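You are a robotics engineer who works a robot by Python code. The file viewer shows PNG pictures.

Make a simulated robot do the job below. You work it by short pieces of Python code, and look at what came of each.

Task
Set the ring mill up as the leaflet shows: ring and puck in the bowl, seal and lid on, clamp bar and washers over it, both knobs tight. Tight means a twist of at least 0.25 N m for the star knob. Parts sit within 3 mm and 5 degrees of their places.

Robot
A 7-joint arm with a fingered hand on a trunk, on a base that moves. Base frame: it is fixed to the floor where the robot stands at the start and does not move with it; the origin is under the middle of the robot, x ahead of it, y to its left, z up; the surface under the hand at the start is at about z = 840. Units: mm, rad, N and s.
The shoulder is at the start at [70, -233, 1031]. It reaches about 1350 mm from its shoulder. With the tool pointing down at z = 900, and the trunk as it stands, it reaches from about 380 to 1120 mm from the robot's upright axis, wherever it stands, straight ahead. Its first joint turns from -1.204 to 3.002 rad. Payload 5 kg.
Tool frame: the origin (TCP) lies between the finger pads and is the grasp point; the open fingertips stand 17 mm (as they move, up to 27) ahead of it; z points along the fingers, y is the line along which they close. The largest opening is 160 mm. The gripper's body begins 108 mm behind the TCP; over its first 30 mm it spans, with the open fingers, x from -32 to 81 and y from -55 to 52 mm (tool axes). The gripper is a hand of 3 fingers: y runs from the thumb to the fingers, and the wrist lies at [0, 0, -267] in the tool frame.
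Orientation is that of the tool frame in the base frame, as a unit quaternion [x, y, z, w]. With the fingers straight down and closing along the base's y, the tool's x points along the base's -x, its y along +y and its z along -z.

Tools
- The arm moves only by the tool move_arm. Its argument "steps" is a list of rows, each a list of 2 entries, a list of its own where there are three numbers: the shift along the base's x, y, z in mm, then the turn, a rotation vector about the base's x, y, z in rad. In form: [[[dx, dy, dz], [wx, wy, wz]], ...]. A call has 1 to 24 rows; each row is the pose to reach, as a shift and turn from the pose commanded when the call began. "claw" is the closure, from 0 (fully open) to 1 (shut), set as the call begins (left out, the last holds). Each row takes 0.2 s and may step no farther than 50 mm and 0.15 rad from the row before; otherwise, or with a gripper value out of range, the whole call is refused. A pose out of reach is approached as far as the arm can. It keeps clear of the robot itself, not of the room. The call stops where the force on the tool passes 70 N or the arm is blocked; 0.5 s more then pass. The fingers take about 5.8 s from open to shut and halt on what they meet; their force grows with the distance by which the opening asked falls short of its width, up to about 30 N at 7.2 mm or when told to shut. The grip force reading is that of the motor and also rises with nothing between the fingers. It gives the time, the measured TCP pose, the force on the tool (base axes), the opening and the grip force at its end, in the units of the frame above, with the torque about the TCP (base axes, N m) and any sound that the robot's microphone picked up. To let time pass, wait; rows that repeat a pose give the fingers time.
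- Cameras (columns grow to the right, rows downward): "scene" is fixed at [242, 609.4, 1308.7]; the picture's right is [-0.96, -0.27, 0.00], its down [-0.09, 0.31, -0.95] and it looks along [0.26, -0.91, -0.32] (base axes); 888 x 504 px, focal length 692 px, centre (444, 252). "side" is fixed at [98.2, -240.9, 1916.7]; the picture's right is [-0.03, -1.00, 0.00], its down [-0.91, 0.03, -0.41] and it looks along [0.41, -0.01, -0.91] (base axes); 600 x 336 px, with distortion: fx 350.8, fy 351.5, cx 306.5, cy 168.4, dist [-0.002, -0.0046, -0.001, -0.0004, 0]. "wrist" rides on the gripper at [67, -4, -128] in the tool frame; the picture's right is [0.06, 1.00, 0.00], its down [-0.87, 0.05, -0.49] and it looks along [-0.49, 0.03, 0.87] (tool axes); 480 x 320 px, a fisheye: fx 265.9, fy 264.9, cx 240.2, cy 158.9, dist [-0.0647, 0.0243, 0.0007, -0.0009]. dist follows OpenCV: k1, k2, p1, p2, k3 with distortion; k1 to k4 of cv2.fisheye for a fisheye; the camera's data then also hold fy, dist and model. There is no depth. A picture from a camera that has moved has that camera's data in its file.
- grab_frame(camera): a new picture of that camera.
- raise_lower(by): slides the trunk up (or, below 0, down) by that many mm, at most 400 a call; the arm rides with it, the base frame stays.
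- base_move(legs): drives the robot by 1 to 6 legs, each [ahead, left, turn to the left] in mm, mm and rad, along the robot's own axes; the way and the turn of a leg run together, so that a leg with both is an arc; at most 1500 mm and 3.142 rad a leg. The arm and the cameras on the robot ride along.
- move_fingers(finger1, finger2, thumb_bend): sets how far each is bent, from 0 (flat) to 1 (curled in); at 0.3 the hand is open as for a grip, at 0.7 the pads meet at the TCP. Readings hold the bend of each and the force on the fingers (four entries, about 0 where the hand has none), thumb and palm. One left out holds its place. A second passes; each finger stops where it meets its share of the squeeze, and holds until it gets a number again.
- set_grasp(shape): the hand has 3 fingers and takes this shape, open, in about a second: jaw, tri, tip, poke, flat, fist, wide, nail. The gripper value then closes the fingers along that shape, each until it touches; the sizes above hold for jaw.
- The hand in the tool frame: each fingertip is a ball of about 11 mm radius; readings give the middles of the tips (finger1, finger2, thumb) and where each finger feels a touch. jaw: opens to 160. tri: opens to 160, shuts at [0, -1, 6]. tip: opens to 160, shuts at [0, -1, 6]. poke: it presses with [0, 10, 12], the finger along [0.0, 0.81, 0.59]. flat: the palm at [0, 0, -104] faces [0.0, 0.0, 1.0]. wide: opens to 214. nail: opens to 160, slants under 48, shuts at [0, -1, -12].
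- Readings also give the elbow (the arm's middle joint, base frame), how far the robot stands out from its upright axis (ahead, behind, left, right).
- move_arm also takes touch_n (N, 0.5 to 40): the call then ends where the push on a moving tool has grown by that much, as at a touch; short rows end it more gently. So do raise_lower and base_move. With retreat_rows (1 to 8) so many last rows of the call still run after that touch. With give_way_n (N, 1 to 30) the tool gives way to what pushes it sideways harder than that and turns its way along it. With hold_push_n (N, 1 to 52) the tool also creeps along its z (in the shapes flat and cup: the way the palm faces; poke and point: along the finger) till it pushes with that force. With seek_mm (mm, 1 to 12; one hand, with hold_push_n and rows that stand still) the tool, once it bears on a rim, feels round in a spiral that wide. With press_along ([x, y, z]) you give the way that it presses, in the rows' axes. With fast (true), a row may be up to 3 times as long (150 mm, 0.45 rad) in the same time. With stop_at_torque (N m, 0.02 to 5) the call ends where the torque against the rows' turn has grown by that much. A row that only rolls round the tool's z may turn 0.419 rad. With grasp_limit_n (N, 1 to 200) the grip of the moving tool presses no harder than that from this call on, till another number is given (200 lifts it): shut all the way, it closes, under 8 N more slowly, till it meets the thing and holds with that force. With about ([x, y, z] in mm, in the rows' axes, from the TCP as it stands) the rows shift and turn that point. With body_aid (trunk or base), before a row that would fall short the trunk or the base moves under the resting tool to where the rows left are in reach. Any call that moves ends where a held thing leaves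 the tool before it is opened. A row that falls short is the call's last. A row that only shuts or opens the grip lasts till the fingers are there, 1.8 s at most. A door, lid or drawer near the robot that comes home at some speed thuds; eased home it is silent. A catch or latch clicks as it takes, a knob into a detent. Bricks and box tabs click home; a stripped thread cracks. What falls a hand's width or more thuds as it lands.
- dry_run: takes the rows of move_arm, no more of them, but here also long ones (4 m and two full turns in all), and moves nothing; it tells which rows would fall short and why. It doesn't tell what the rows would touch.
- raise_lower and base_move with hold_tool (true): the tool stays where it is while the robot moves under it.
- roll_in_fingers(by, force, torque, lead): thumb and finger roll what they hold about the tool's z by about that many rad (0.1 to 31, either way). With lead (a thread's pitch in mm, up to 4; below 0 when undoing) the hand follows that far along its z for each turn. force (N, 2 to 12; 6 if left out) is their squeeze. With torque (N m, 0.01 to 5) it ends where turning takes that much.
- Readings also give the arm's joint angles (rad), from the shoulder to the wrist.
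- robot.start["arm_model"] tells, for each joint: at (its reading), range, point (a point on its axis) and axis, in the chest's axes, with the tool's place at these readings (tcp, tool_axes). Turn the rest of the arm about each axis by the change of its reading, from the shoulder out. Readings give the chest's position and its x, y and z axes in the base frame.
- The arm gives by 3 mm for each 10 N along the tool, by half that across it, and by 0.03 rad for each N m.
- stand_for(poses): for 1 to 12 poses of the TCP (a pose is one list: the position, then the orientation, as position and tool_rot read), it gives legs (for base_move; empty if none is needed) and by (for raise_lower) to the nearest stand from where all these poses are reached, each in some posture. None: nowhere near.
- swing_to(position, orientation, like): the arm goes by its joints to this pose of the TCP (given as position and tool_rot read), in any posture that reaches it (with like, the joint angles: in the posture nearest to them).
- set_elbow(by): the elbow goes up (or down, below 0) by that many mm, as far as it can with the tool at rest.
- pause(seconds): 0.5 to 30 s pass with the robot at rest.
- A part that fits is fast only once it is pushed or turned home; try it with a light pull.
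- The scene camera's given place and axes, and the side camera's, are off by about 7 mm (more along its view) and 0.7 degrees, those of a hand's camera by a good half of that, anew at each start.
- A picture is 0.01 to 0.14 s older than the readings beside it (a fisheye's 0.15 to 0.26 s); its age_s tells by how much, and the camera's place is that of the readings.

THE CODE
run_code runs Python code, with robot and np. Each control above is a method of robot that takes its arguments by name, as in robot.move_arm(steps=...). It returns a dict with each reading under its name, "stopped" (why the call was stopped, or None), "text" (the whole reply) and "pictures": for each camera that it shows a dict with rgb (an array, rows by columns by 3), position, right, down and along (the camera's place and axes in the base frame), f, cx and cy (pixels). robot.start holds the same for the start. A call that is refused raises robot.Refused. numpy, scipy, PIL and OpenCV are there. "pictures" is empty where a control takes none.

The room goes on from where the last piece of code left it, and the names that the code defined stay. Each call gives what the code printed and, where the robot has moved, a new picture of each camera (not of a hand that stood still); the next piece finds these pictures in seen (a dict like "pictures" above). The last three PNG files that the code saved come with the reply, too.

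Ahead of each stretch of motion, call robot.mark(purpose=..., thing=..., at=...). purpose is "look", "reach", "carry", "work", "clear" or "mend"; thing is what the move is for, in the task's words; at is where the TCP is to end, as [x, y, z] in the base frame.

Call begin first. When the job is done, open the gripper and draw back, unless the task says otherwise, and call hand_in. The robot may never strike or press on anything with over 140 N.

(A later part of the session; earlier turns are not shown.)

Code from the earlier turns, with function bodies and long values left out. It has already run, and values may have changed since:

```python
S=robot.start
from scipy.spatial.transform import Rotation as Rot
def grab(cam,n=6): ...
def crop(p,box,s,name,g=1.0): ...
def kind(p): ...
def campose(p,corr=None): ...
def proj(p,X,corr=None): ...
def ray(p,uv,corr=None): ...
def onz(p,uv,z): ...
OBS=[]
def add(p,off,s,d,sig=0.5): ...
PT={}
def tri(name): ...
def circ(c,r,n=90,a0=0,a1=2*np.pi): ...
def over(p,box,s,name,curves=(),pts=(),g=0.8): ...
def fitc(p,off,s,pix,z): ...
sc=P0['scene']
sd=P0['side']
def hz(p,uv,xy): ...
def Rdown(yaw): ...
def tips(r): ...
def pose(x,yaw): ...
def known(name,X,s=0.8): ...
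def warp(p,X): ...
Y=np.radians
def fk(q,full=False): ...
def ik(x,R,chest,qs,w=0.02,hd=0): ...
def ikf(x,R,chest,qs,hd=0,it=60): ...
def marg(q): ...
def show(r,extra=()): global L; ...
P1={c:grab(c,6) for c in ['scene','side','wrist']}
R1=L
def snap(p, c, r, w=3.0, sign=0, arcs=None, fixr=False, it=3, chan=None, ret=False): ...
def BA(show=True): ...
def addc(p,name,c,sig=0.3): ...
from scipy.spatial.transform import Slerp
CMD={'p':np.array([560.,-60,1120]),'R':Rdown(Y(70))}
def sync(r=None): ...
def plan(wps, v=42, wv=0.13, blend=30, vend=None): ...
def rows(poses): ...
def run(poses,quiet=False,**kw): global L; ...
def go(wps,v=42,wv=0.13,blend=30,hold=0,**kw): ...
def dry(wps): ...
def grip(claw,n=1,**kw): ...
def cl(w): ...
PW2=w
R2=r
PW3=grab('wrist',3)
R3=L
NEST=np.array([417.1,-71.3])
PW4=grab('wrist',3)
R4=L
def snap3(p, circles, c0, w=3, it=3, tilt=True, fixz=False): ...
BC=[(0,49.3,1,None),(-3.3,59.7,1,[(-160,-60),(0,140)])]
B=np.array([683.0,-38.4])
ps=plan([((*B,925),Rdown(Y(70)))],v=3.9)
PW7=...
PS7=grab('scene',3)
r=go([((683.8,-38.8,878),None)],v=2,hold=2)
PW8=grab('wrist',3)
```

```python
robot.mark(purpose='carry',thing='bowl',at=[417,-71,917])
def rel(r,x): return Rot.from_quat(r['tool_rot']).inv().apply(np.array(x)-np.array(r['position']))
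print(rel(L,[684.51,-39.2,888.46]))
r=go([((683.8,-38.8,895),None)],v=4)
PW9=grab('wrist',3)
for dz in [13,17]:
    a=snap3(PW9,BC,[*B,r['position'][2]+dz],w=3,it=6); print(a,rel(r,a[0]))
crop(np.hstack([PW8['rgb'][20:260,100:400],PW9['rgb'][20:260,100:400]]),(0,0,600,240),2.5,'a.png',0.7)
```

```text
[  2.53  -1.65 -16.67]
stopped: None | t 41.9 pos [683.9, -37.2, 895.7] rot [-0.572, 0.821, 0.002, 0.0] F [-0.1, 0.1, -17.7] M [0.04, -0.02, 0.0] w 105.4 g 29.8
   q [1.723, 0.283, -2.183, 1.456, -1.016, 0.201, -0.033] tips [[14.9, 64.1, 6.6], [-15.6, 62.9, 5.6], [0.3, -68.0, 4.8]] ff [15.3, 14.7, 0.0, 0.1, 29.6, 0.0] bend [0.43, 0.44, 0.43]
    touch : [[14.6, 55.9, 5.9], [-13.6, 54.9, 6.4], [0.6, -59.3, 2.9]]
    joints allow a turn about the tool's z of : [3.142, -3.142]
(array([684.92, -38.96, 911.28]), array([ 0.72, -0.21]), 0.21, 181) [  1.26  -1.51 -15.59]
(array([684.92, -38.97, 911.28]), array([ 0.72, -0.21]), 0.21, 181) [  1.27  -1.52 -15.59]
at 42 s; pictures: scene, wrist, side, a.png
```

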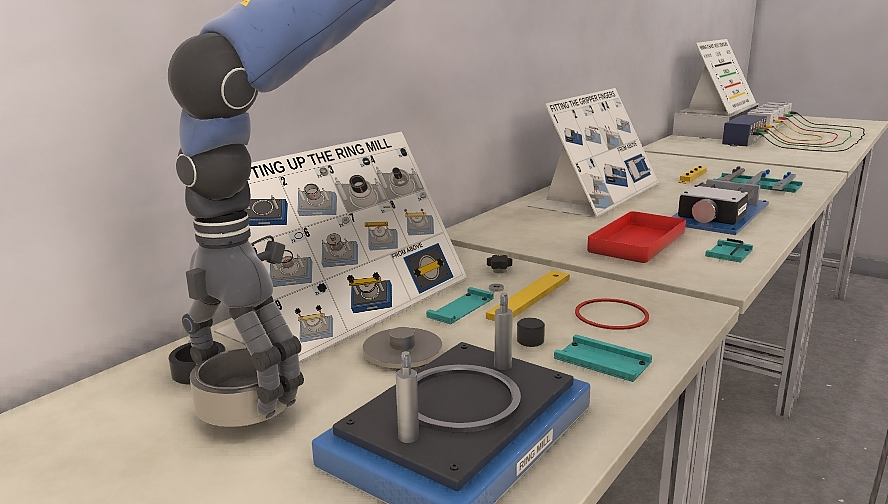

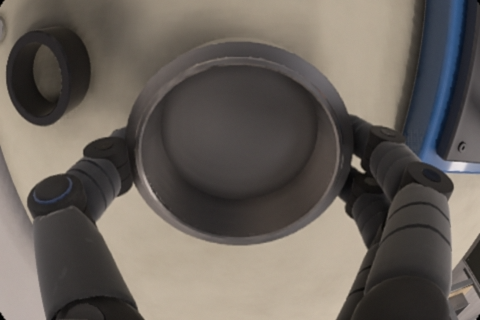

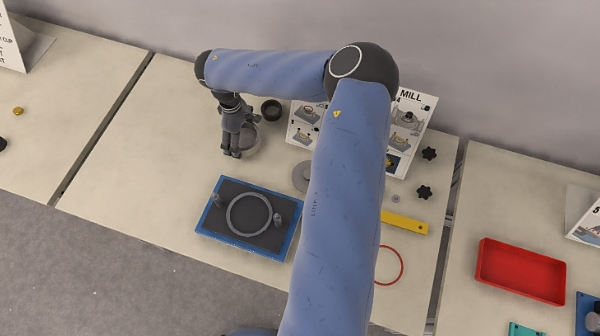

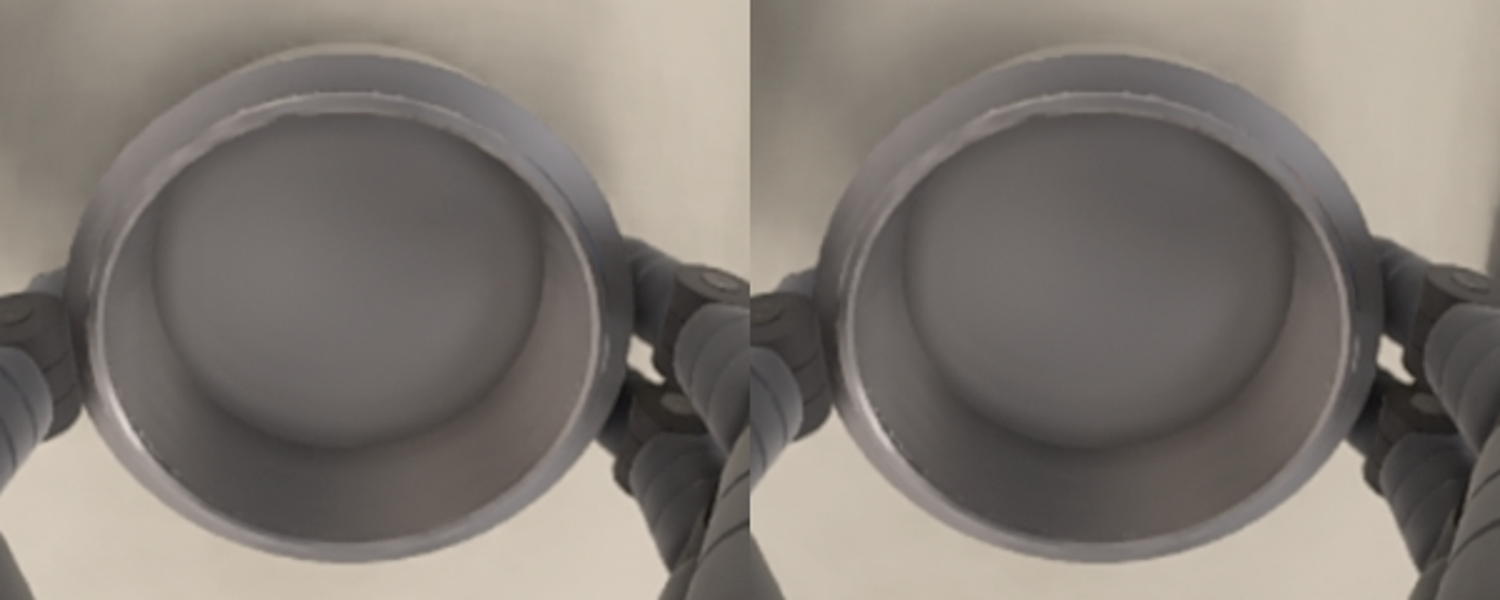

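```python
def plan(wps,v=42,wv=0.13,blend=30,ramp=3):
    Ps=[CMD['p']];Rs=[CMD['R']]
    for w_ in wps:
        Ps.append(np.array(w_[0],float)); Rs.append(Rs[-1] if w_[1] is None else w_[1])
    k=v/wv
    d=[max(np.linalg.norm(Ps[i+1]-Ps[i])*(wps[i][2] if len(wps[i])>2 else 1),k*(Rs[i+1]*Rs[i].inv()).magnitude(),1e-3) for i in range(len(Ps)-1)]
    s=np.r_[0,np.cumsum(d)]; Ls=s[-1]; Ps=np.array(Ps); sl=Slerp(s,Rot.concatenate(Rs))
    n=1
    while True:
        prof=np.array([min(1,(i+1)/ramp,(n-i)/(ramp+.5)) for i in range(n)])
        if prof.sum()*v>=Ls: break
        n+=1
    u=np.cumsum(prof)/prof.sum()*Ls; out=[]
    for x in u:
        b=max(min(blend,x,Ls-x),0); xs=np.clip(x+np.linspace(-b,b,21),0,Ls)
        out.append((np.array([np.interp(xs,s,Ps[:,a]).mean() for a in range(3)]),sl(xs).mean()))
    return out
def go(wps,v=42,wv=0.13,blend=30,hold=0,ramp=3,**kw):
    ps=plan(wps,v,wv,blend,ramp); return run(ps+[ps[-1]]*hold,**kw)
r=go([((660,-55,944),None,2),((535,-108,946),None),((*NEST,944),None)],v=20,blend=35,ramp=5)
PW10=grab('wrist',3); PS10=grab('scene',3); PD10=grab('side',3)
a=snap3(PW10,BC,np.array(r['position'])+[1,-1.5,15.5],w=3,it=6); print(a,rel(r,a[0]))
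b=snap(PS10,a[0]-[0,0,1],49,w=3,sign=1); print(b)
over(PS10,(380,270,560,450),6,'a.png',curves=[circ(b[0],49),circ(b[0]-[0,0,44],59),circ([*NEST,895.7],70.5)])
```

```text
stopped: None | t 47.0 pos [415.6, -69.8, 944.2] rot [-0.573, 0.82, 0.001, -0.003] F [-0.4, 0.0, -16.3] M [0.06, 0.0, -0.03] w 105.3 g 29.7
   q [1.826, 0.478, -2.161, 2.161, -1.059, -0.059, 0.379] tips [[14.9, 64.1, 6.6], [-15.6, 62.9, 5.6], [0.3, -68.0, 4.8]] ff [15.2, 14.7, 0.0, 0.0, 29.6, 0.0] bend [0.43, 0.44, 0.43]
    touch : [[13.9, 55.8, 5.8], [-14.0, 55.4, 6.8], [0.7, -58.9, 2.6]]
    joints allow a turn about the tool's z of : [2.618, -3.316]
(array([417.37, -71.33, 961.58]), array([0.31, 0.2 ]), 0.17, 140) [  0.89  -2.1  -17.38]
(array([417.26, -73.29, 960.58]), 48.75, 0.2, 114)
at 47 s; pictures: scene, wrist, side, a.png
```

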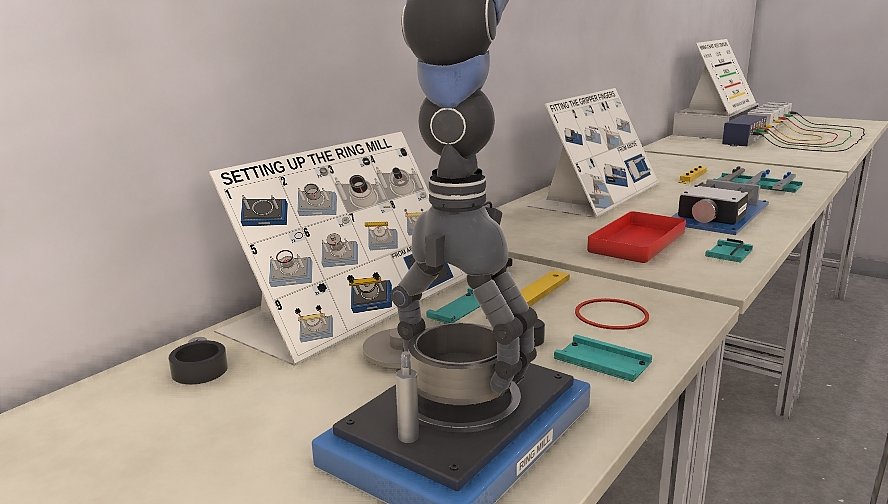

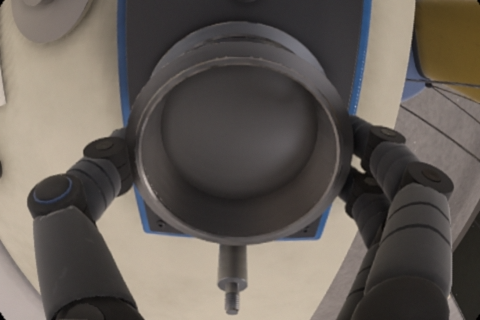

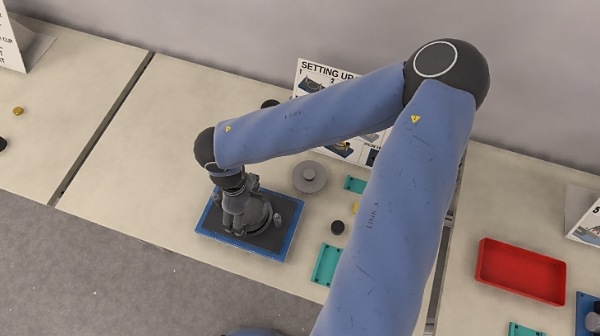

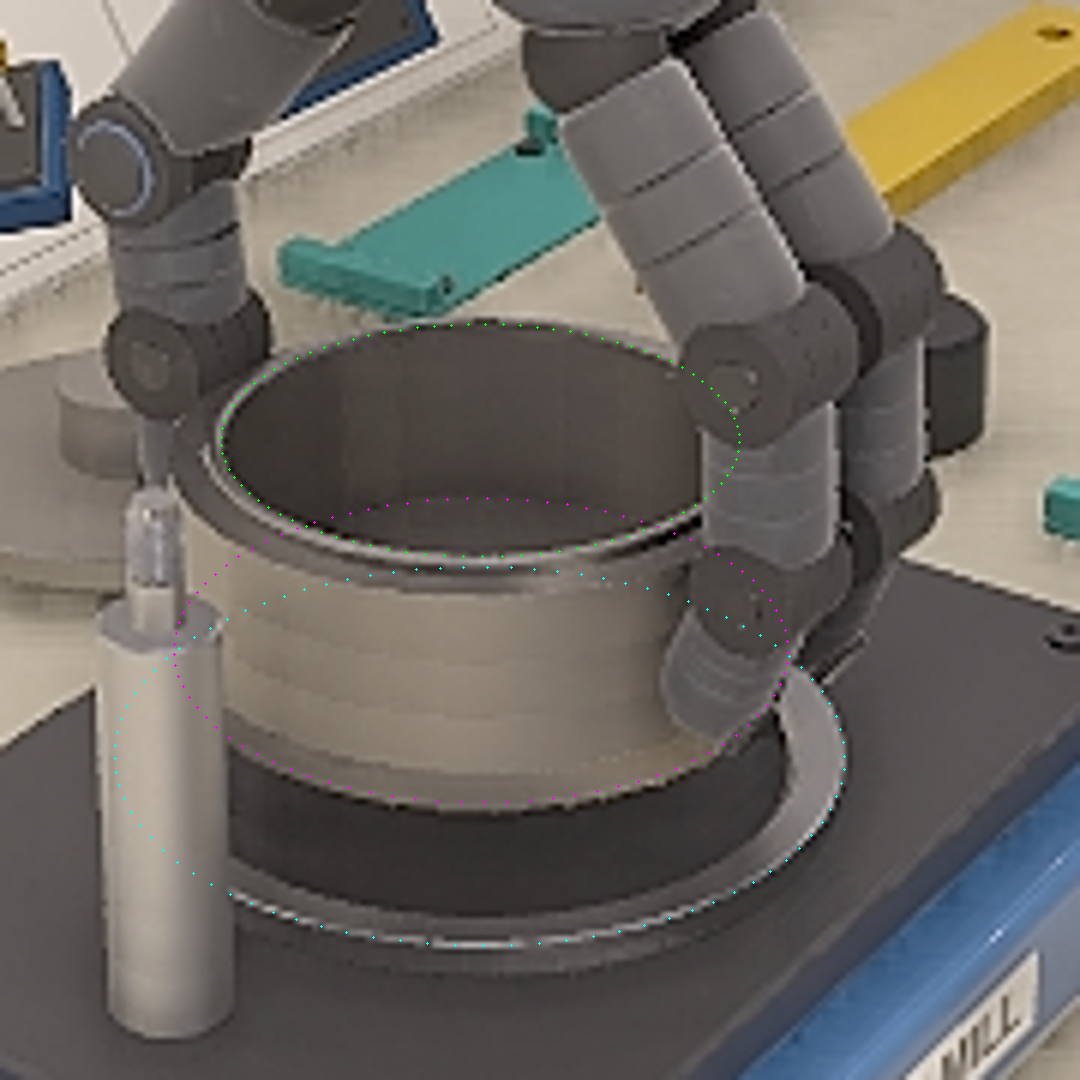

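```python
r=go([((417.0,-71.0,908),None)],v=4,touch_n=13)
PW11=grab('wrist',3); PS11=grab('scene',3)
a=snap3(PW11,BC,np.array(r['position'])+[1,-1.5,16.5],w=3,it=6); print(a,rel(r,a[0]))
b=snap(PS11,[*NEST,931.8],49,w=3,sign=1); print(b)
over(PS11,(380,270,560,450),6,'a.png',curves=[circ([*NEST,931.8],49),circ([*NEST,895.7],70.5)])
```

```text
stopped: stopped in row 11: the force on the tool changed by as much as was asked; the commanded pose now lies on the row's line, as far along as the tool got | t 49.6 pos [417.0, -70.1, 919.4] rot [-0.572, 0.82, 0.0, 0.0] F [0.0, -0.1, -13.8] M [0.0, -0.01, -0.02] w 105.3 g 30.4
   q [1.784, 0.471, -2.171, 2.142, -1.051, -0.103, 0.365] tips [[14.9, 64.1, 6.6], [-15.6, 62.9, 5.6], [0.3, -68.0, 4.8]] ff [15.6, 14.9, 0.0, 0.0, 30.5, 0.0] bend [0.43, 0.44, 0.43]
    touch : [[13.9, 55.6, 6.4], [-14.1, 55.0, 5.7], [0.9, -58.8, 3.1]]
    joints allow a turn about the tool's z of : [2.618, -3.316]
    stopped in row 11 : the force on the tool changed by as much as was asked; the commanded pose now lies on the row's line, as far along as the tool got
(array([416.3 , -71.55, 935.24]), array([-0.11,  0.  ]), 0.11, 116) [  1.6    0.15 -15.84]
(array([417.92, -78.94, 931.8 ]), 49.43, 0.14, 98)
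at 50 s; pictures: scene, wrist, side, a.png
```

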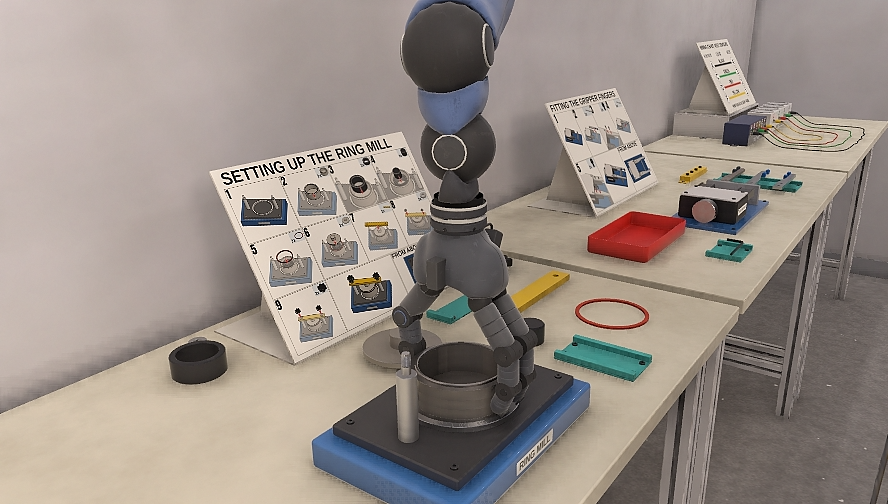

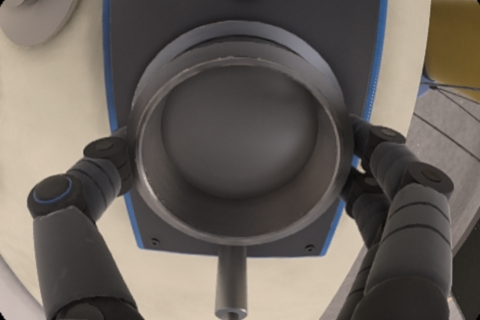

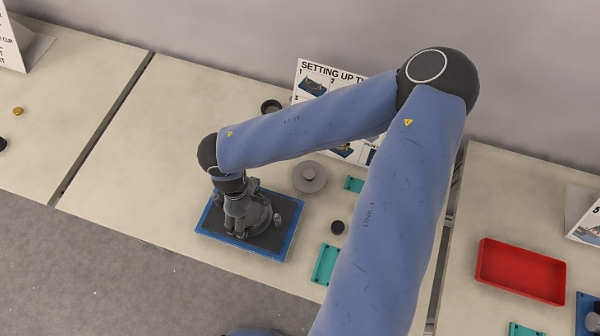

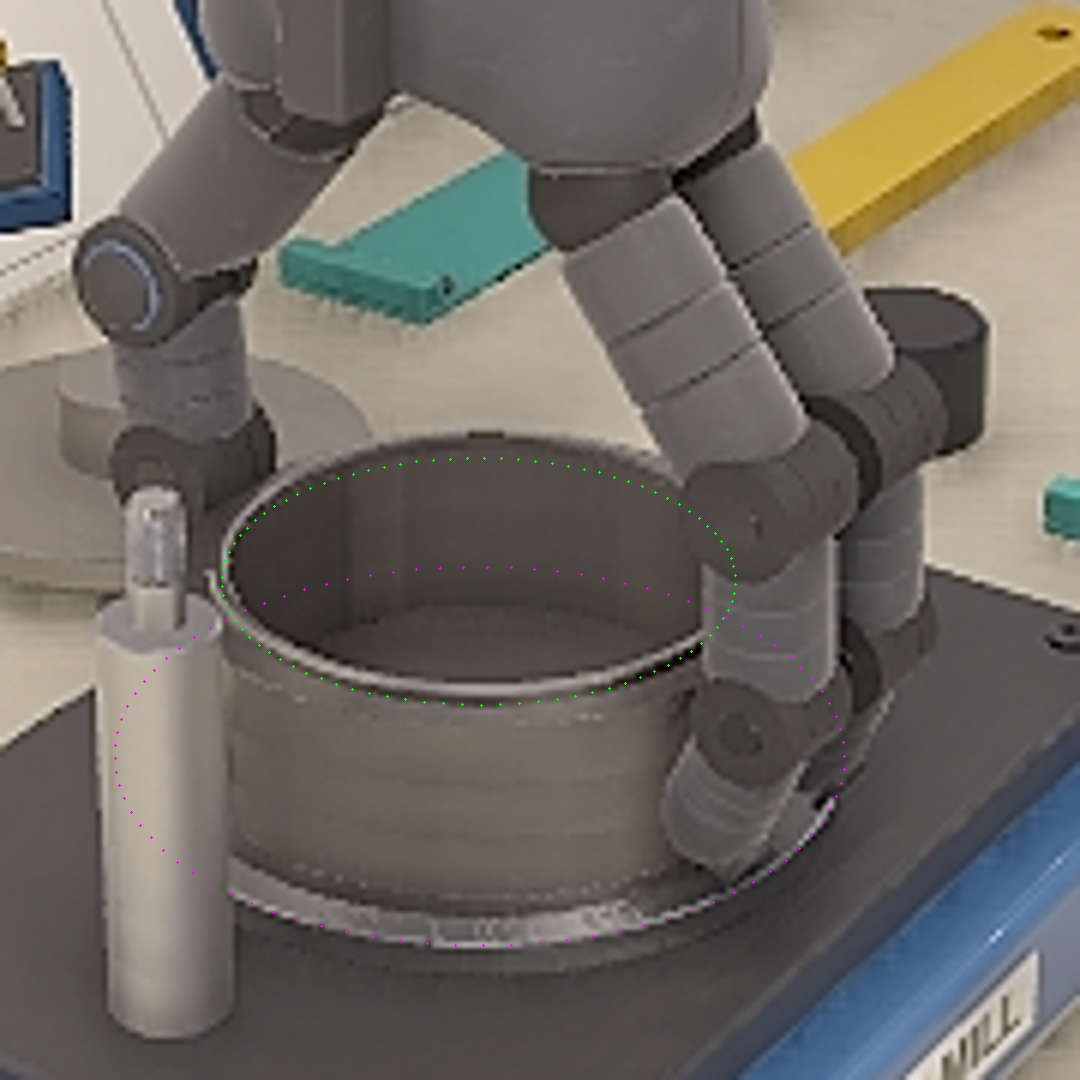

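```python
CMD['p'][:2]=[417.0,-71.1]
r=go([((417.0,-71.1,915),None)],v=2,hold=1)
w=grab('wrist',2); a=snap3(w,BC,np.array(r['position'])+[0,-1.5,16],w=3,it=6); print(a,rel(r,a[0]))
if r['contact_force'][2]>-7:
    robot.mark(purpose='clear',thing='bowl',at=[417,-71,1010])
    r=grip(cl(134),1)
    PW12=grab('wrist',3); PS12=grab('scene',3)
    a=snap3(PW12,BC,[*NEST,934],w=3,it=6); print(a)
    for z in [932,934]: print(snap(PS12,[*NEST,z],49,w=3,sign=1))
    over(PS12,(380,270,560,450),6,'a.png',curves=[circ([*NEST,934],49),circ([*NEST,895.7],70.5)])
```

```text
stopped: None | t 50.9 pos [416.6, -69.7, 919.0] rot [-0.572, 0.82, 0.0, 0.0] F [-0.5, -0.8, -3.2] M [-0.03, -0.06, 0.02] w 105.2 g 29.8
   q [1.78, 0.471, -2.169, 2.14, -1.051, -0.103, 0.365] tips [[14.9, 64.1, 6.6], [-15.6, 62.9, 5.6], [0.3, -68.0, 4.8]] ff [15.4, 14.8, 0.0, 0.1, 31.4, 0.0] bend [0.43, 0.44, 0.43]
    touch : [[14.0, 56.1, 7.1], [-13.9, 55.2, 5.7], [0.4, -59.4, 3.2]]
    joints allow a turn about the tool's z of : [2.618, -3.316]
(array([416.03, -71.08, 935.29]), array([-0.19,  0.04]), 0.1, 116) [  1.49   0.06 -16.29]
stopped: None | t 53.1 pos [416.1, -69.6, 919.3] rot [-0.572, 0.82, 0.001, -0.001] F [0.2, -0.4, -0.9] M [0.0, 0.0, 0.02] w 132.5 g 0.0
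   q [1.78, 0.473, -2.168, 2.14, -1.054, -0.101, 0.363] tips [[14.9, 77.1, 6.3], [-14.8, 77.1, 6.8], [-0.5, -79.8, 5.4]] ff [0.0, 0.0, 0.1, 0.0, 0.0, 0.1] bend [0.37, 0.37, 0.37]
    mean force : [0.47, -0.05, -2.59]
    joints allow a turn about the tool's z of : [2.618, -3.316]
(array([417.34, -70.62, 935.32]), array([-0.09, -0.12]), 0.13, 119)
(array([417.68, -78.37, 932.  ]), 49.4, 0.17, 108)
(array([416.73, -74.8 , 934.  ]), 49.18, 0.14, 110)
at 53 s; pictures: scene, wrist, side, a.png
```

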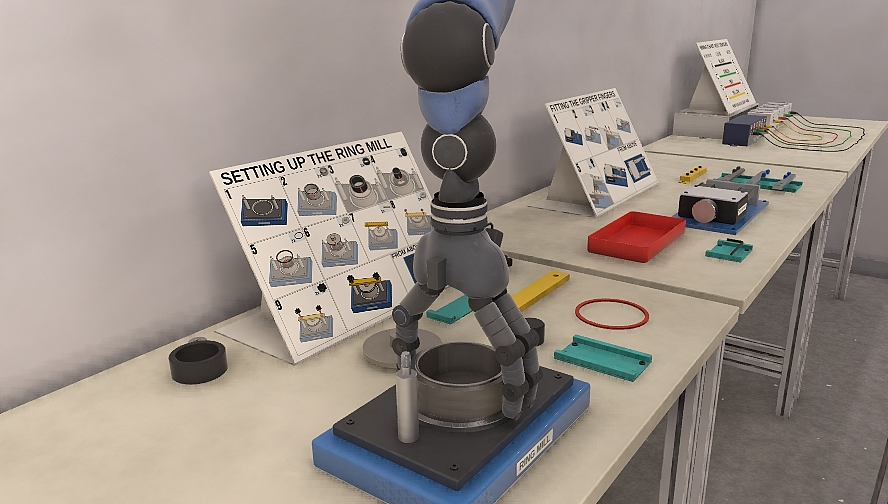

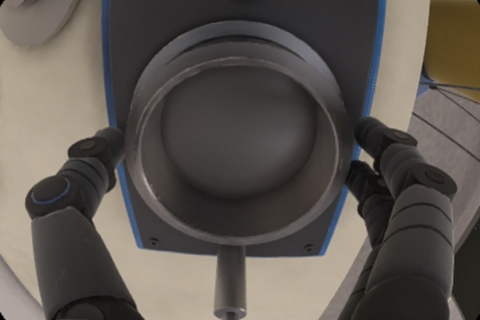

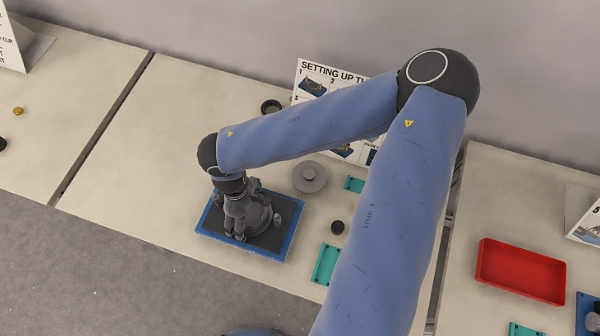

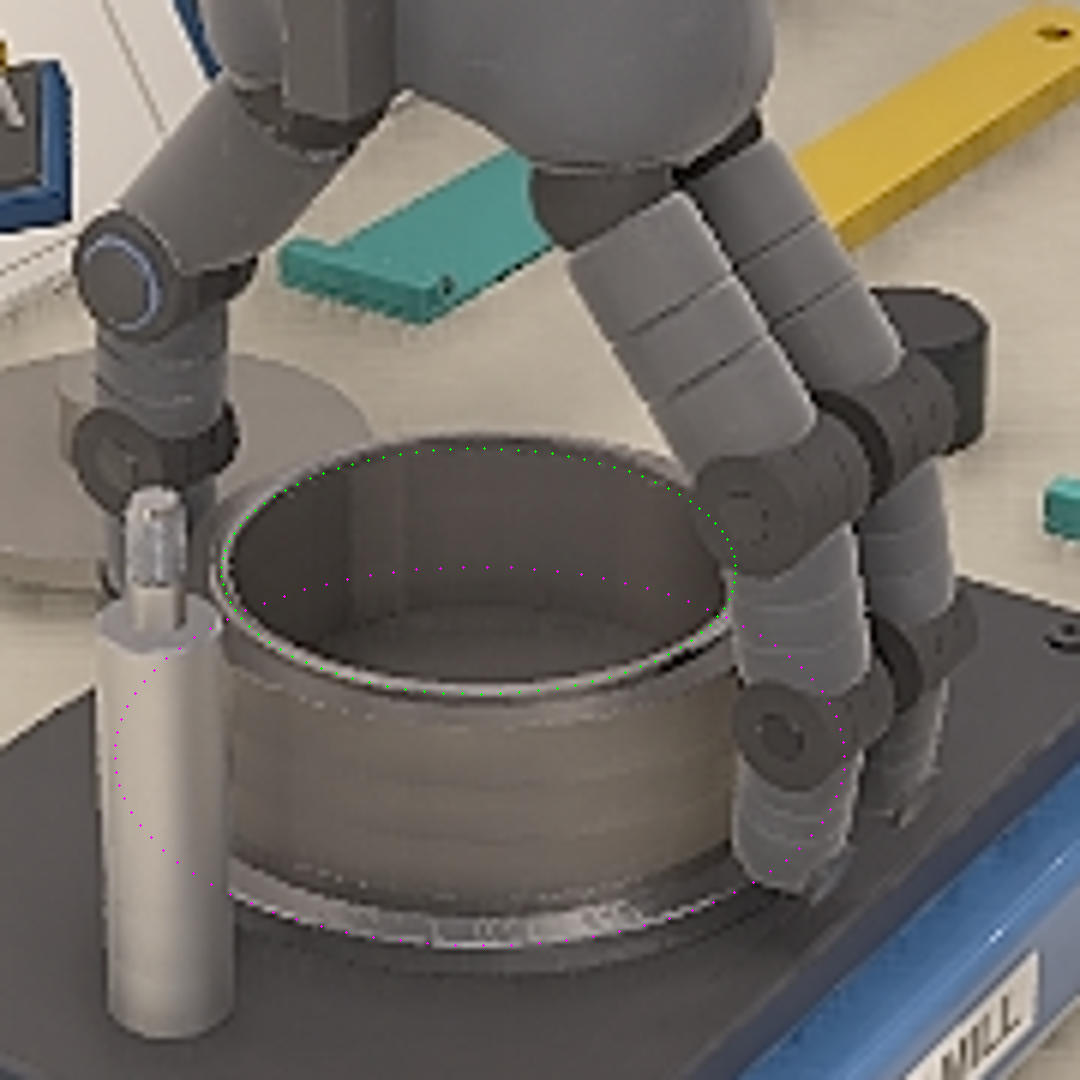

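```python
LF0=PT['lfL'].copy(); LFa=PT['lfR']-PT['lfL']; LFb=PT['lfTL']-PT['lfL']
UH=np.array([0.9375,-0.348,0]); NH=np.array([0.348,0.9375,0])
b2=onz(sd,(380+478/6,822/6),839.5); b1=onz(sd,(156,52),839.5); b3=onz(sc,(150,320+218/7),839.5); b4=onz(P1['wrist'],(30+82/7,20+260/7),839.5)
print('table back u',[round(float((b-LF0)@UH),1) for b in (b1,b2,b3,b4)],'w2',(PT['w2']-LF0)@UH,(PT['w2']-LF0)@NH,'lfTL',LFb@UH,LFb@NH)
def handpts(wd):
    y=wd/2+11; S_=[]
    for x in(-15,15): S_+=[(x,y,6,11),(x,y*.75+24,-15,14),(x,y*.4+40,-50,15),(x,y*.2+35,-78,14)]
    S_+=[(0,-y,5,11),(0,-y*.78-16,-17,14),(0,-y*.45-35,-48,16),(0,-y*.2-35,-78,16)]
    for yy in(-25,0,25): S_+=[(0,yy,-125,35),(0,yy*.8,-150,35)]
    S_+=[(67,-4,-135,18),(0,0,-195,36),(0,0,-230,36),(0,0,-267,44),(0,0,-310,42),(0,0,-361,56)]
    return np.array(S_,float)
def clear(poses,wd):
    H=handpts(wd); out={'leaf':1e9,'wall':1e9,'post':1e9}
    for p,R in poses:
        X=p+R.apply(H[:,:3]); d=X-LF0
        a=np.clip(d@LFa/(LFa@LFa),0,1); b=np.clip(d@LFb/(LFb@LFb),0,1)
        out['leaf']=min(out['leaf'],(np.linalg.norm(d-a[:,None]*LFa-b[:,None]*LFb,axis=1)-H[:,3]).min())
        out['wall']=min(out['wall'],(UW-d@UH-H[:,3]).min())
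        for k in('tipA','tipB'):
            d=X-PT[k]; d[:,2]=np.maximum(d[:,2],0); out['post']=min(out['post'],(np.linalg.norm(d,axis=1)-H[:,3]-np.where(X[:,2]-H[:,3]<965,11,5)).min())
    return {k:round(float(v)) for k,v in out.items()}
UW=225
wp=[((*NEST,985),None),((560,-100,1000),Rdown(Y(62))),((770,-95,985),Rdown(Y(25))),((814,-131,925),None)]
print(clear(plan(wp),120),clear([(np.array([814,-131,870]),Rdown(Y(25)))],100)); dry(wp+[((814,-131,868),None)])
ps=plan(wp); print(len(ps))
r=run(ps[:2]) if False else None
robot.mark(purpose='reach',thing='ring',at=[814,-131,870])
r=go(wp,claw=cl(128))
PW13=grab('wrist',4); R13=r
for z in [868,870]: print(snap(PW13,[814,-131,z],37.5,w=4,sign=1,arcs=[(-50,100)]),snap(PW13,[814,-131,z],29,w=4,sign=0))
over(PW13,(0,0,480,320),3,'a.png',curves=[circ([814,-131,869],37.5),circ([814,-131,869],29),circ(PT['w2'],14,30)])
```

```text
table back u [220.0, 215.4, 213.0, 216.8] w2 176.60334977284924 36.01501375417284 lfTL 150.6152164680007 -3.212466866239401
{'leaf': 38, 'wall': 60, 'post': 45} {'leaf': 33, 'wall': 64, 'post': 308}
dry: every row is in reach
15
stopped: None | t 56.7 pos [815.0, -127.6, 922.3] rot [-0.215, 0.977, 0.0, -0.003] F [-1.3, -1.1, -0.2] M [0.05, 0.03, 0.01] w 126.5 g 0.1
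   q [1.667, 0.253, -2.159, 1.025, -1.124, 0.36, 0.391] tips [[15.0, 74.6, 6.0], [-15.9, 74.7, 7.7], [-0.1, -75.7, 5.2]] ff [0.0, 0.0, 0.1, 0.1, 0.1, 0.1] bend [0.38, 0.38, 0.39]
    joints allow a turn about the tool's z of : [2.793, -3.665]
(array([ 814.8 , -130.23,  868.  ]), 38.07, 0.09, 50) (array([ 815.62, -129.44,  868.  ]), 29.92, 0.21, 113)
(array([ 814.14, -130.57,  870.  ]), 37.67, 0.1, 50) (array([ 814.97, -129.79,  870.  ]), 29.6, 0.2, 114)
at 57 s; pictures: scene, wrist, side, a.png
```

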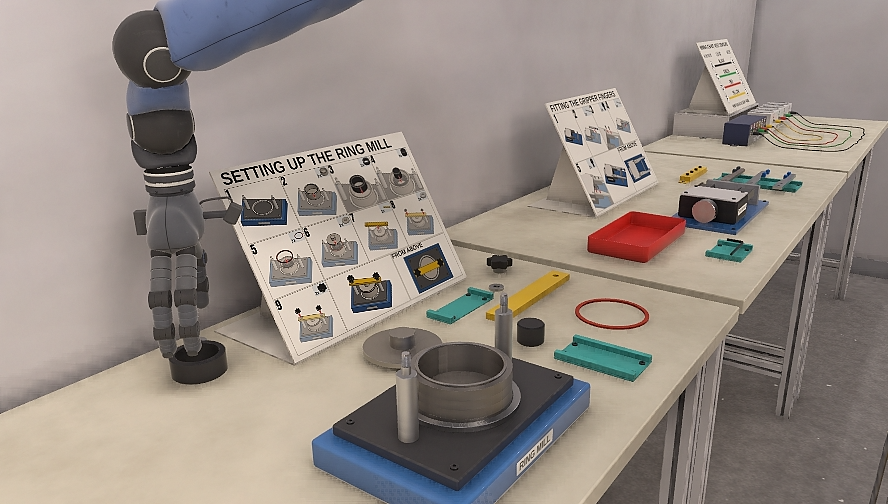

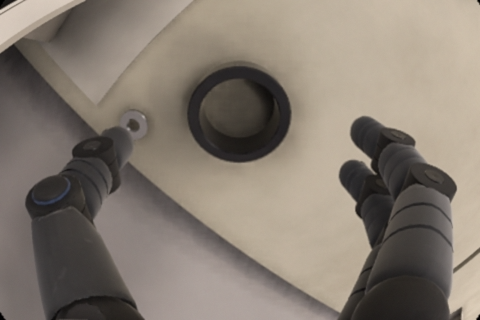

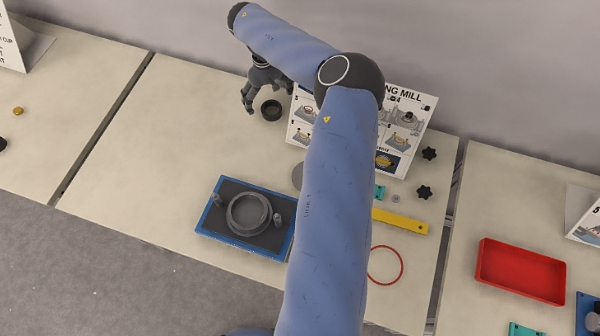

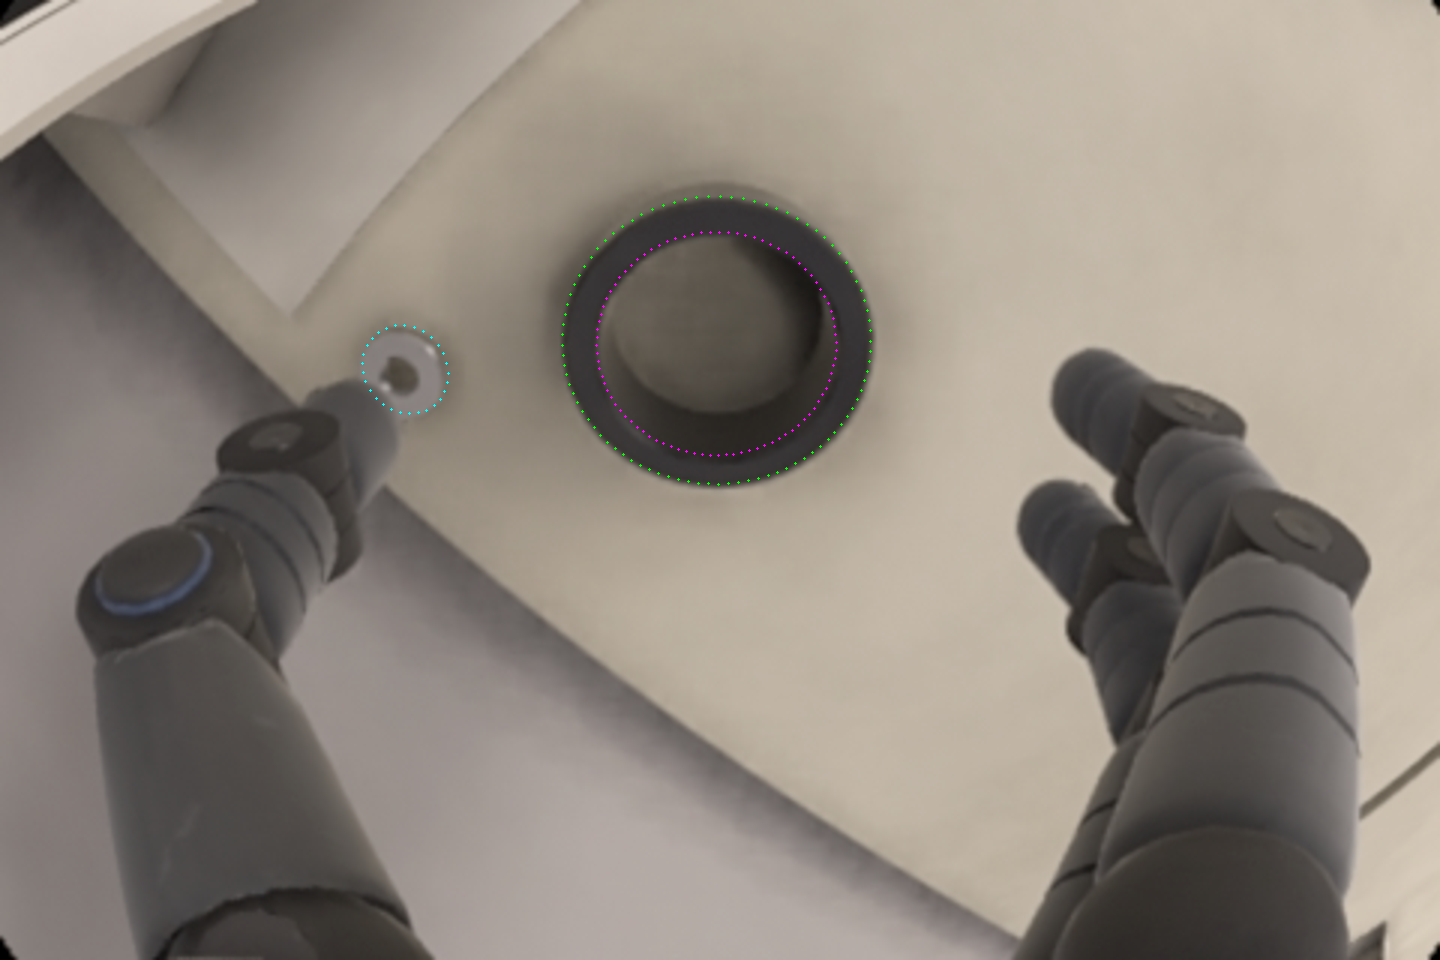

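```python
g=robot.grab_frame(camera='wrist'); print({k:v for k,v in g.items() if k!='pictures'})
def camR(p): campose(p); return Rot.from_matrix(p['_R'])
ws=S['pictures']['wrist']; Rt=Rot.from_quat(S['tool_rot'])
CAMT=Rt.inv().apply(ws['position']-np.array(S['position'])); CAMR=Rt.inv()*camR(ws); print(CAMT)
def tcp_of(p):
    R=camR(p)*CAMR.inv(); return np.array(p['position'])-R.apply(CAMT),R
for p,r_ in [(P1['wrist'],R1),(PW2,R2),(PW3,R3),(PW4,R4),(PW13,R13)]:
    x,R=tcp_of(p); print(x,r_['position'],np.degrees((R*Rot.from_quat(r_['tool_rot']).inv()).as_rotvec()))
for i in range(3): print(tcp_of(robot.grab_frame(camera='wrist')['pictures']['wrist'])[0])
# ring and washer in several wrist pictures
OBS[:]=[o for o in OBS if o[1]!='ring']
add(sc,(150,320),7,dict(ring=(331,226))); add(sd,(185,90),7,dict(ring=(606,130))); add(P1['wrist'],(30,20),7,dict(ring=(367,470)))
for p in [PW2,PW4,PW9,PW13]:
    o,_=campose(p); d=np.degrees(np.arctan2(-131-o[1],814-o[0]))
    a=snap(p,[814.5,-131,869],37.8,w=4,sign=1,arcs=[(d-75,d+75)]); b=snap(p,[814.5,-131,839.5],37.8,w=4,sign=1,arcs=[(d+110,d+250)]); print(a,b)
a=snap(PW13,[869,-206,844.7],14,w=3,sign=0,arcs=[(20,270)]); print(a,snap(PW13,a[0],5.5,w=3,sign=1))
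print('foot',onz(PW13,(293/3,319/3),841),onz(sc,(150+450/7,320+78/7),841))
print([round(float((onz(PW13,np.array(u)/3,839.5)-LF0)@UH),1) for u in [(200,310),(500,585),(800,806)]])
```

```text
{'stopped': None, 'text': 'taken', 'taken': ''}
[  66.75   -4.4  -127.27]
[ 559.85  -59.54 1120.47] [559.7, -59.1, 1119.6] [-0.08 -0.06 -0.08]
[683.49 -31.34 881.84] [683.4, -30.3, 882.0] [-0.03 -0.1  -0.12]
[683.05 -29.02 871.42] [682.3, -30.7, 871.6] [-0.12  0.02 -0.2 ]
[649.23 -53.17 961.15] [649.6, -53.5, 960.4] [-0.11  0.29 -0.16]
[ 815.08 -129.12  923.15] [815.0, -127.6, 922.3] [ 0.    0.01 -0.17]
[ 815.08 -129.12  923.15]
[ 815.08 -129.12  923.15]
[ 815.08 -129.12  923.15]
(array([ 816.3 , -131.42,  869.  ]), 37.49, 0.03, 17) (array([ 816.42, -131.49,  839.5 ]), 38.2, 0.09, 46)
(array([ 814.3 , -130.12,  869.  ]), 37.46, 0.04, 50) (array([ 815.46, -130.25,  839.5 ]), 38.09, 0.07, 47)
(array([ 816.6 , -130.41,  869.  ]), 37.45, 0.09, 50) (array([ 816.73, -130.52,  839.5 ]), 38.34, 0.09, 44)
(array([ 814.47, -130.4 ,  869.  ]), 37.88, 0.1, 50) (array([ 813.25, -130.65,  839.5 ]), 36.52, 0.16, 35)
(array([ 869.67, -206.24,  844.7 ]), 13.4, 0.15, 82) (array([ 870.41, -206.35,  844.7 ]), 5.89, 0.17, 120)
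foot [ 869.91 -247.99  841.  ] [ 866.06 -247.26  841.  ]
[217.9, 217.6, 217.7]
at 57 s; pictures: none, as the robot has not moved
```

```python
CAMT=np.array([66.9,-4.2,-127.7])
def here(p=None,r=None):
    r=r or L; x=np.array(r['position'],float)
    return x if p is None else (x+tcp_of(p)[0])/2
def resync(p=None,gain=1.0):
    d=here(p)-CMD['p']; CMD['p']=CMD['p']+gain*d; print('resync',d)
def relc(p,x):
    t,R=tcp_of(p); return R.inv().apply(np.array(x)-t)
resync(PW13)
RG=np.array([815,-130.5])
r=go([((*RG,869),None)],v=13,claw=cl(88))
PW14=grab('wrist',3)
RC=[(0,37.6,1,[(-30,80)]),(0,29.6,0,None),(0,37.6,0,[(160,250)])]
a=snap3(PW14,RC,[*RG,869],tilt=False); print(a,relc(PW14,a[0]),here(PW14))
over(PW14,(100,40,380,240),4,'a.png',curves=[circ(a[0],37.6),circ(a[0],29.6)],pts=tips(r),g=0.6)
```

```text
resync [ 1.15  2.58 -2.49]
stopped: None | t 58.6 pos [813.9, -130.7, 870.1] rot [-0.215, 0.977, 0.0, -0.003] F [-0.3, 0.9, -0.5] M [-0.03, 0.0, 0.01] w 87.0 g 0.1
   q [1.599, 0.239, -2.162, 0.976, -1.086, 0.335, 0.377] tips [[15.4, 53.3, 5.6], [-15.0, 54.4, 6.5], [-0.4, -55.8, 4.7]] ff [0.0, 0.0, 0.1, 0.0, 0.1, 0.0] bend [0.48, 0.48, 0.48]
    joints allow a turn about the tool's z of : [2.967, -3.665]
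(array([ 814.39, -129.58,  869.35]), array([-0., -0.]), 0.34, 151) [-1.25  0.62  0.65] [ 813.71 -130.68  870.06]
at 59 s; pictures: scene, wrist, side, a.png
```

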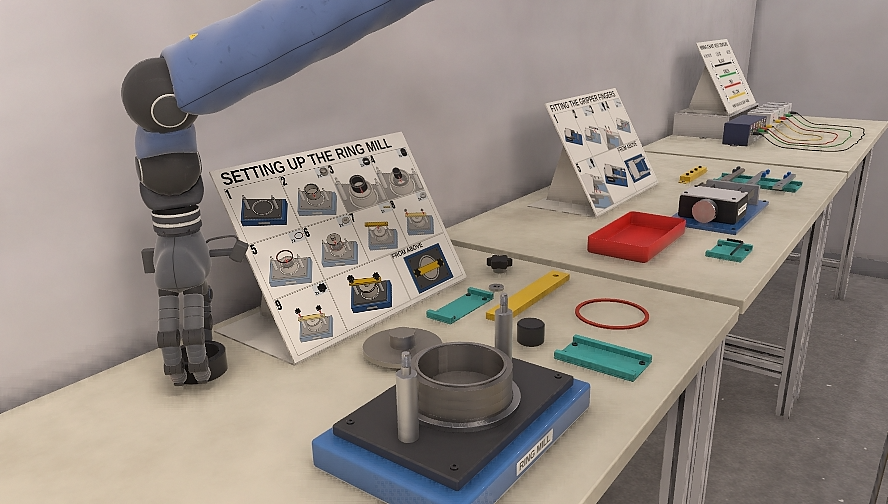

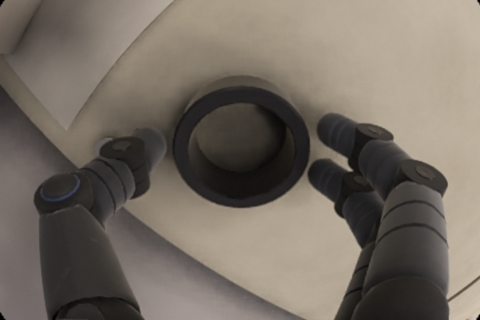

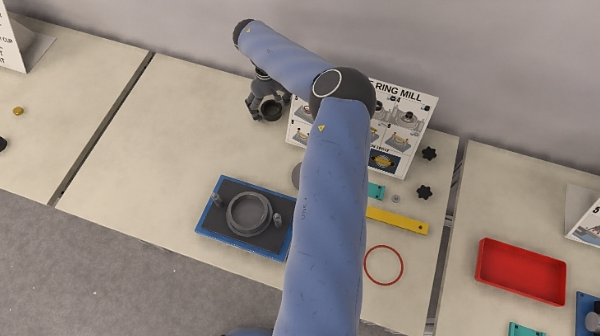

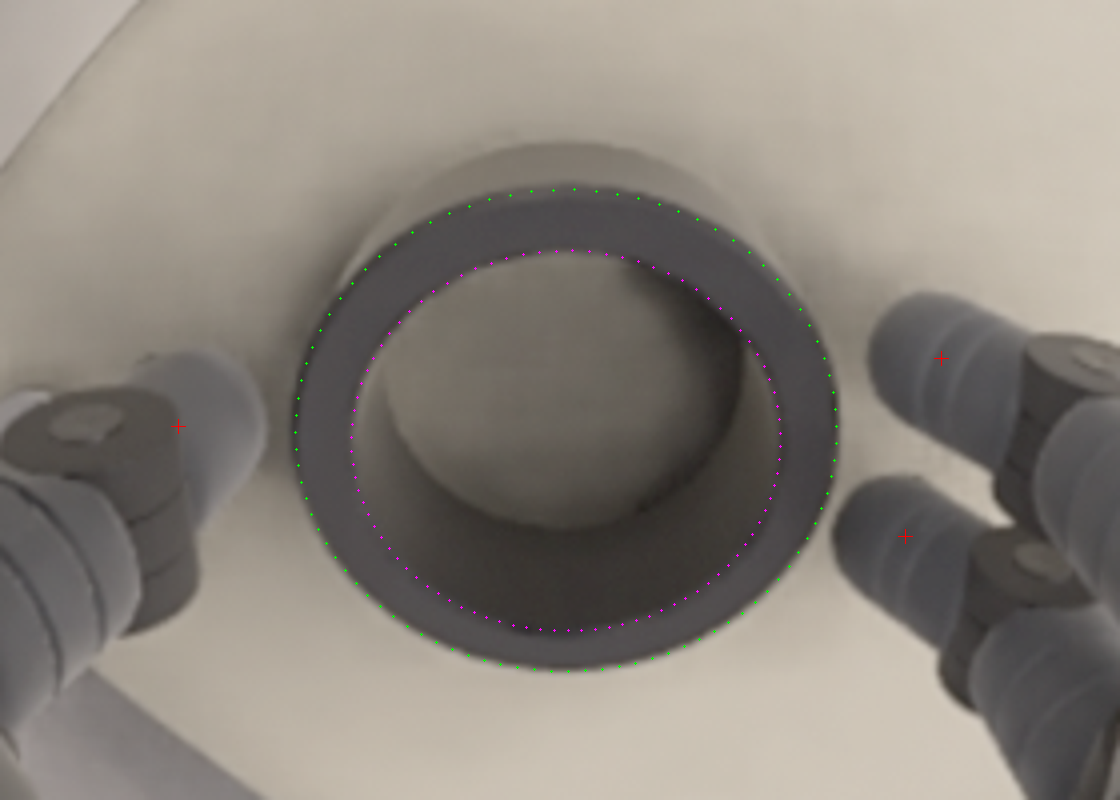

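```python
r=run([(CMD['p']+[0.7,1.0,-1.5],CMD['R'])]*2,claw=1.0,grasp_limit_n=20)
PW15=grab('wrist',3); a=snap3(PW15,RC,[*RG,869],tilt=False); print(a,relc(PW15,a[0]))
if r['grasp_force']>15 and r['width']>55:
    robot.mark(purpose='carry',thing='ring',at=[417,-71,953])
    wp=[((815,-129,885),None,4),((790,-105,990),None),((560,-115,1000),Rdown(Y(55))),((*NEST,1000),Rdown(Y(70))),((*NEST,978),None,2)]
    print(clear(plan(wp,v=36),70))
    r=go(wp,v=36)
    PW16=grab('wrist',3); PS16=grab('scene',3); R16=r
    RC2=[(0,37.6,0,None),(0,29.6,0,None)]
    a=snap3(PW16,RC2,here(PW16),tilt=False); print(a,relc(PW16,a[0]))
    over(PW16,(100,20,380,240),4,'a.png',curves=[circ(a[0],37.6),circ([*NEST,935.4],49.3)],g=0.6)
    over(PS16,(380,250,560,430),6,'b.png',curves=[circ(a[0],37.6),circ(a[0]-[0,0,30],37.6),circ([*NEST,935.4],49.3)])
```

```text
stopped: None | t 59.4 pos [814.5, -129.6, 869.5] rot [-0.215, 0.977, 0.0, -0.003] F [-0.1, -0.7, 0.0] M [0.0, -0.01, -0.01] w 70.8 g 0.0
   q [1.597, 0.236, -2.162, 0.97, -1.086, 0.337, 0.375] tips [[15.1, 45.6, 6.6], [-13.8, 45.5, 6.0], [0.1, -48.7, 5.3]] ff [0.8, 0.0, 0.0, 0.0, 1.5, 0.0] bend [0.52, 0.53, 0.52]
    touch : [[12.8, 35.3, 5.7], None, [0.9, -37.0, 5.1]]
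    joints allow a turn about the tool's z of : [2.967, -3.665]
(array([ 814.88, -129.76,  868.19]), array([-0.,  0.]), 0.16, 129) [-0.42 -0.02  0.6 ]
at 59 s; pictures: scene, wrist, side
```

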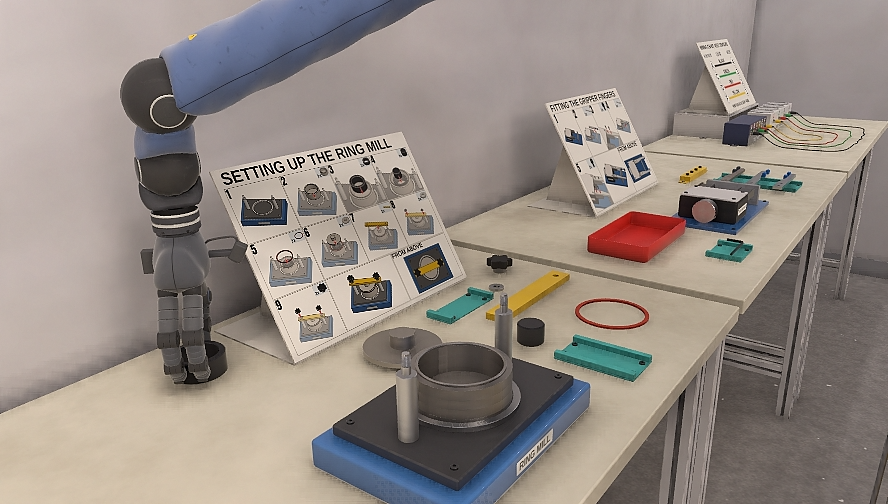

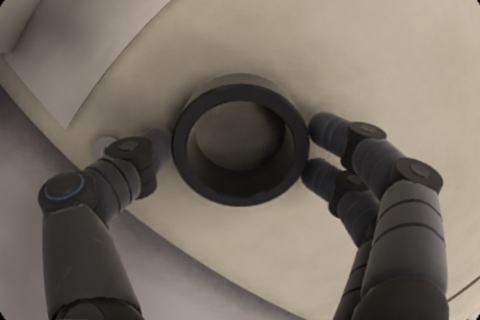

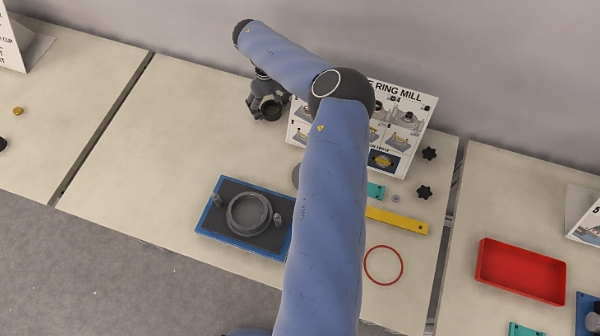

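```python
r=grip(1.0,1)
if r['grasp_force']>15 and r['width']>55:
    robot.mark(purpose='carry',thing='ring',at=[417,-71,953])
    wp=[((815,-129,885),None,4),((790,-105,990),None),((560,-115,1000),Rdown(Y(55))),((*NEST,1000),Rdown(Y(70))),((*NEST,978),None,2)]
    print(clear(plan(wp,v=36),70))
    r=go(wp,v=36)
    PW16=grab('wrist',3); PS16=grab('scene',3); R16=r
    RC2=[(0,37.6,0,None),(0,29.6,0,None)]
    a=snap3(PW16,RC2,here(PW16),tilt=False); print(a,relc(PW16,a[0]))
    over(PW16,(100,20,380,240),4,'a.png',curves=[circ(a[0],37.6),circ([*NEST,935.4],49.3)],g=0.6)
    over(PS16,(380,250,560,430),6,'b.png',curves=[circ(a[0],37.6),circ(a[0]-[0,0,30],37.6),circ([*NEST,935.4],49.3)])
```

```text
stopped: None | t 60.1 pos [815.3, -129.6, 867.6] rot [-0.216, 0.976, 0.0, -0.003] F [1.0, -0.9, 0.8] M [0.04, 0.04, 0.06] w 66.8 g 19.6
   q [1.597, 0.236, -2.162, 0.969, -1.086, 0.337, 0.374] tips [[14.4, 44.2, 5.5], [-15.3, 42.9, 5.8], [-0.7, -45.6, 5.0]] ff [8.8, 8.2, 0.0, 0.1, 17.7, 0.0] bend [0.53, 0.54, 0.53]
    mean force : [-0.08, -0.08, 0.26]
    touch : [[13.0, 37.2, 5.8], [-12.8, 35.0, 6.0], [0.9, -36.5, 3.9]]
    joints allow a turn about the tool's z of : [2.967, -3.665]
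{'leaf': 34, 'wall': 68, 'post': 58}
stopped: None | t 64.5 pos [415.7, -72.6, 979.6] rot [-0.574, 0.819, 0.003, -0.002] F [0.7, -0.9, -4.7] M [0.02, 0.01, 0.01] w 66.6 g 19.5
   q [1.861, 0.504, -2.115, 2.189, -1.101, -0.012, 0.386] tips [[14.4, 44.2, 5.5], [-14.9, 42.3, 5.9], [-0.7, -45.6, 5.0]] ff [10.0, 9.3, 0.0, 0.0, 19.1, 0.0] bend [0.53, 0.54, 0.53]
    touch : [[12.7, 36.6, 5.9], [-13.0, 35.3, 6.1], [1.0, -37.1, 5.0]]
    joints allow a turn about the tool's z of : [2.618, -3.491]
(array([415.88, -71.56, 978.85]), array([0., 0.]), 0.18, 191) [-0.32  0.47  0.67]
at 65 s; pictures: scene, wrist, side, a.png, b.png
```

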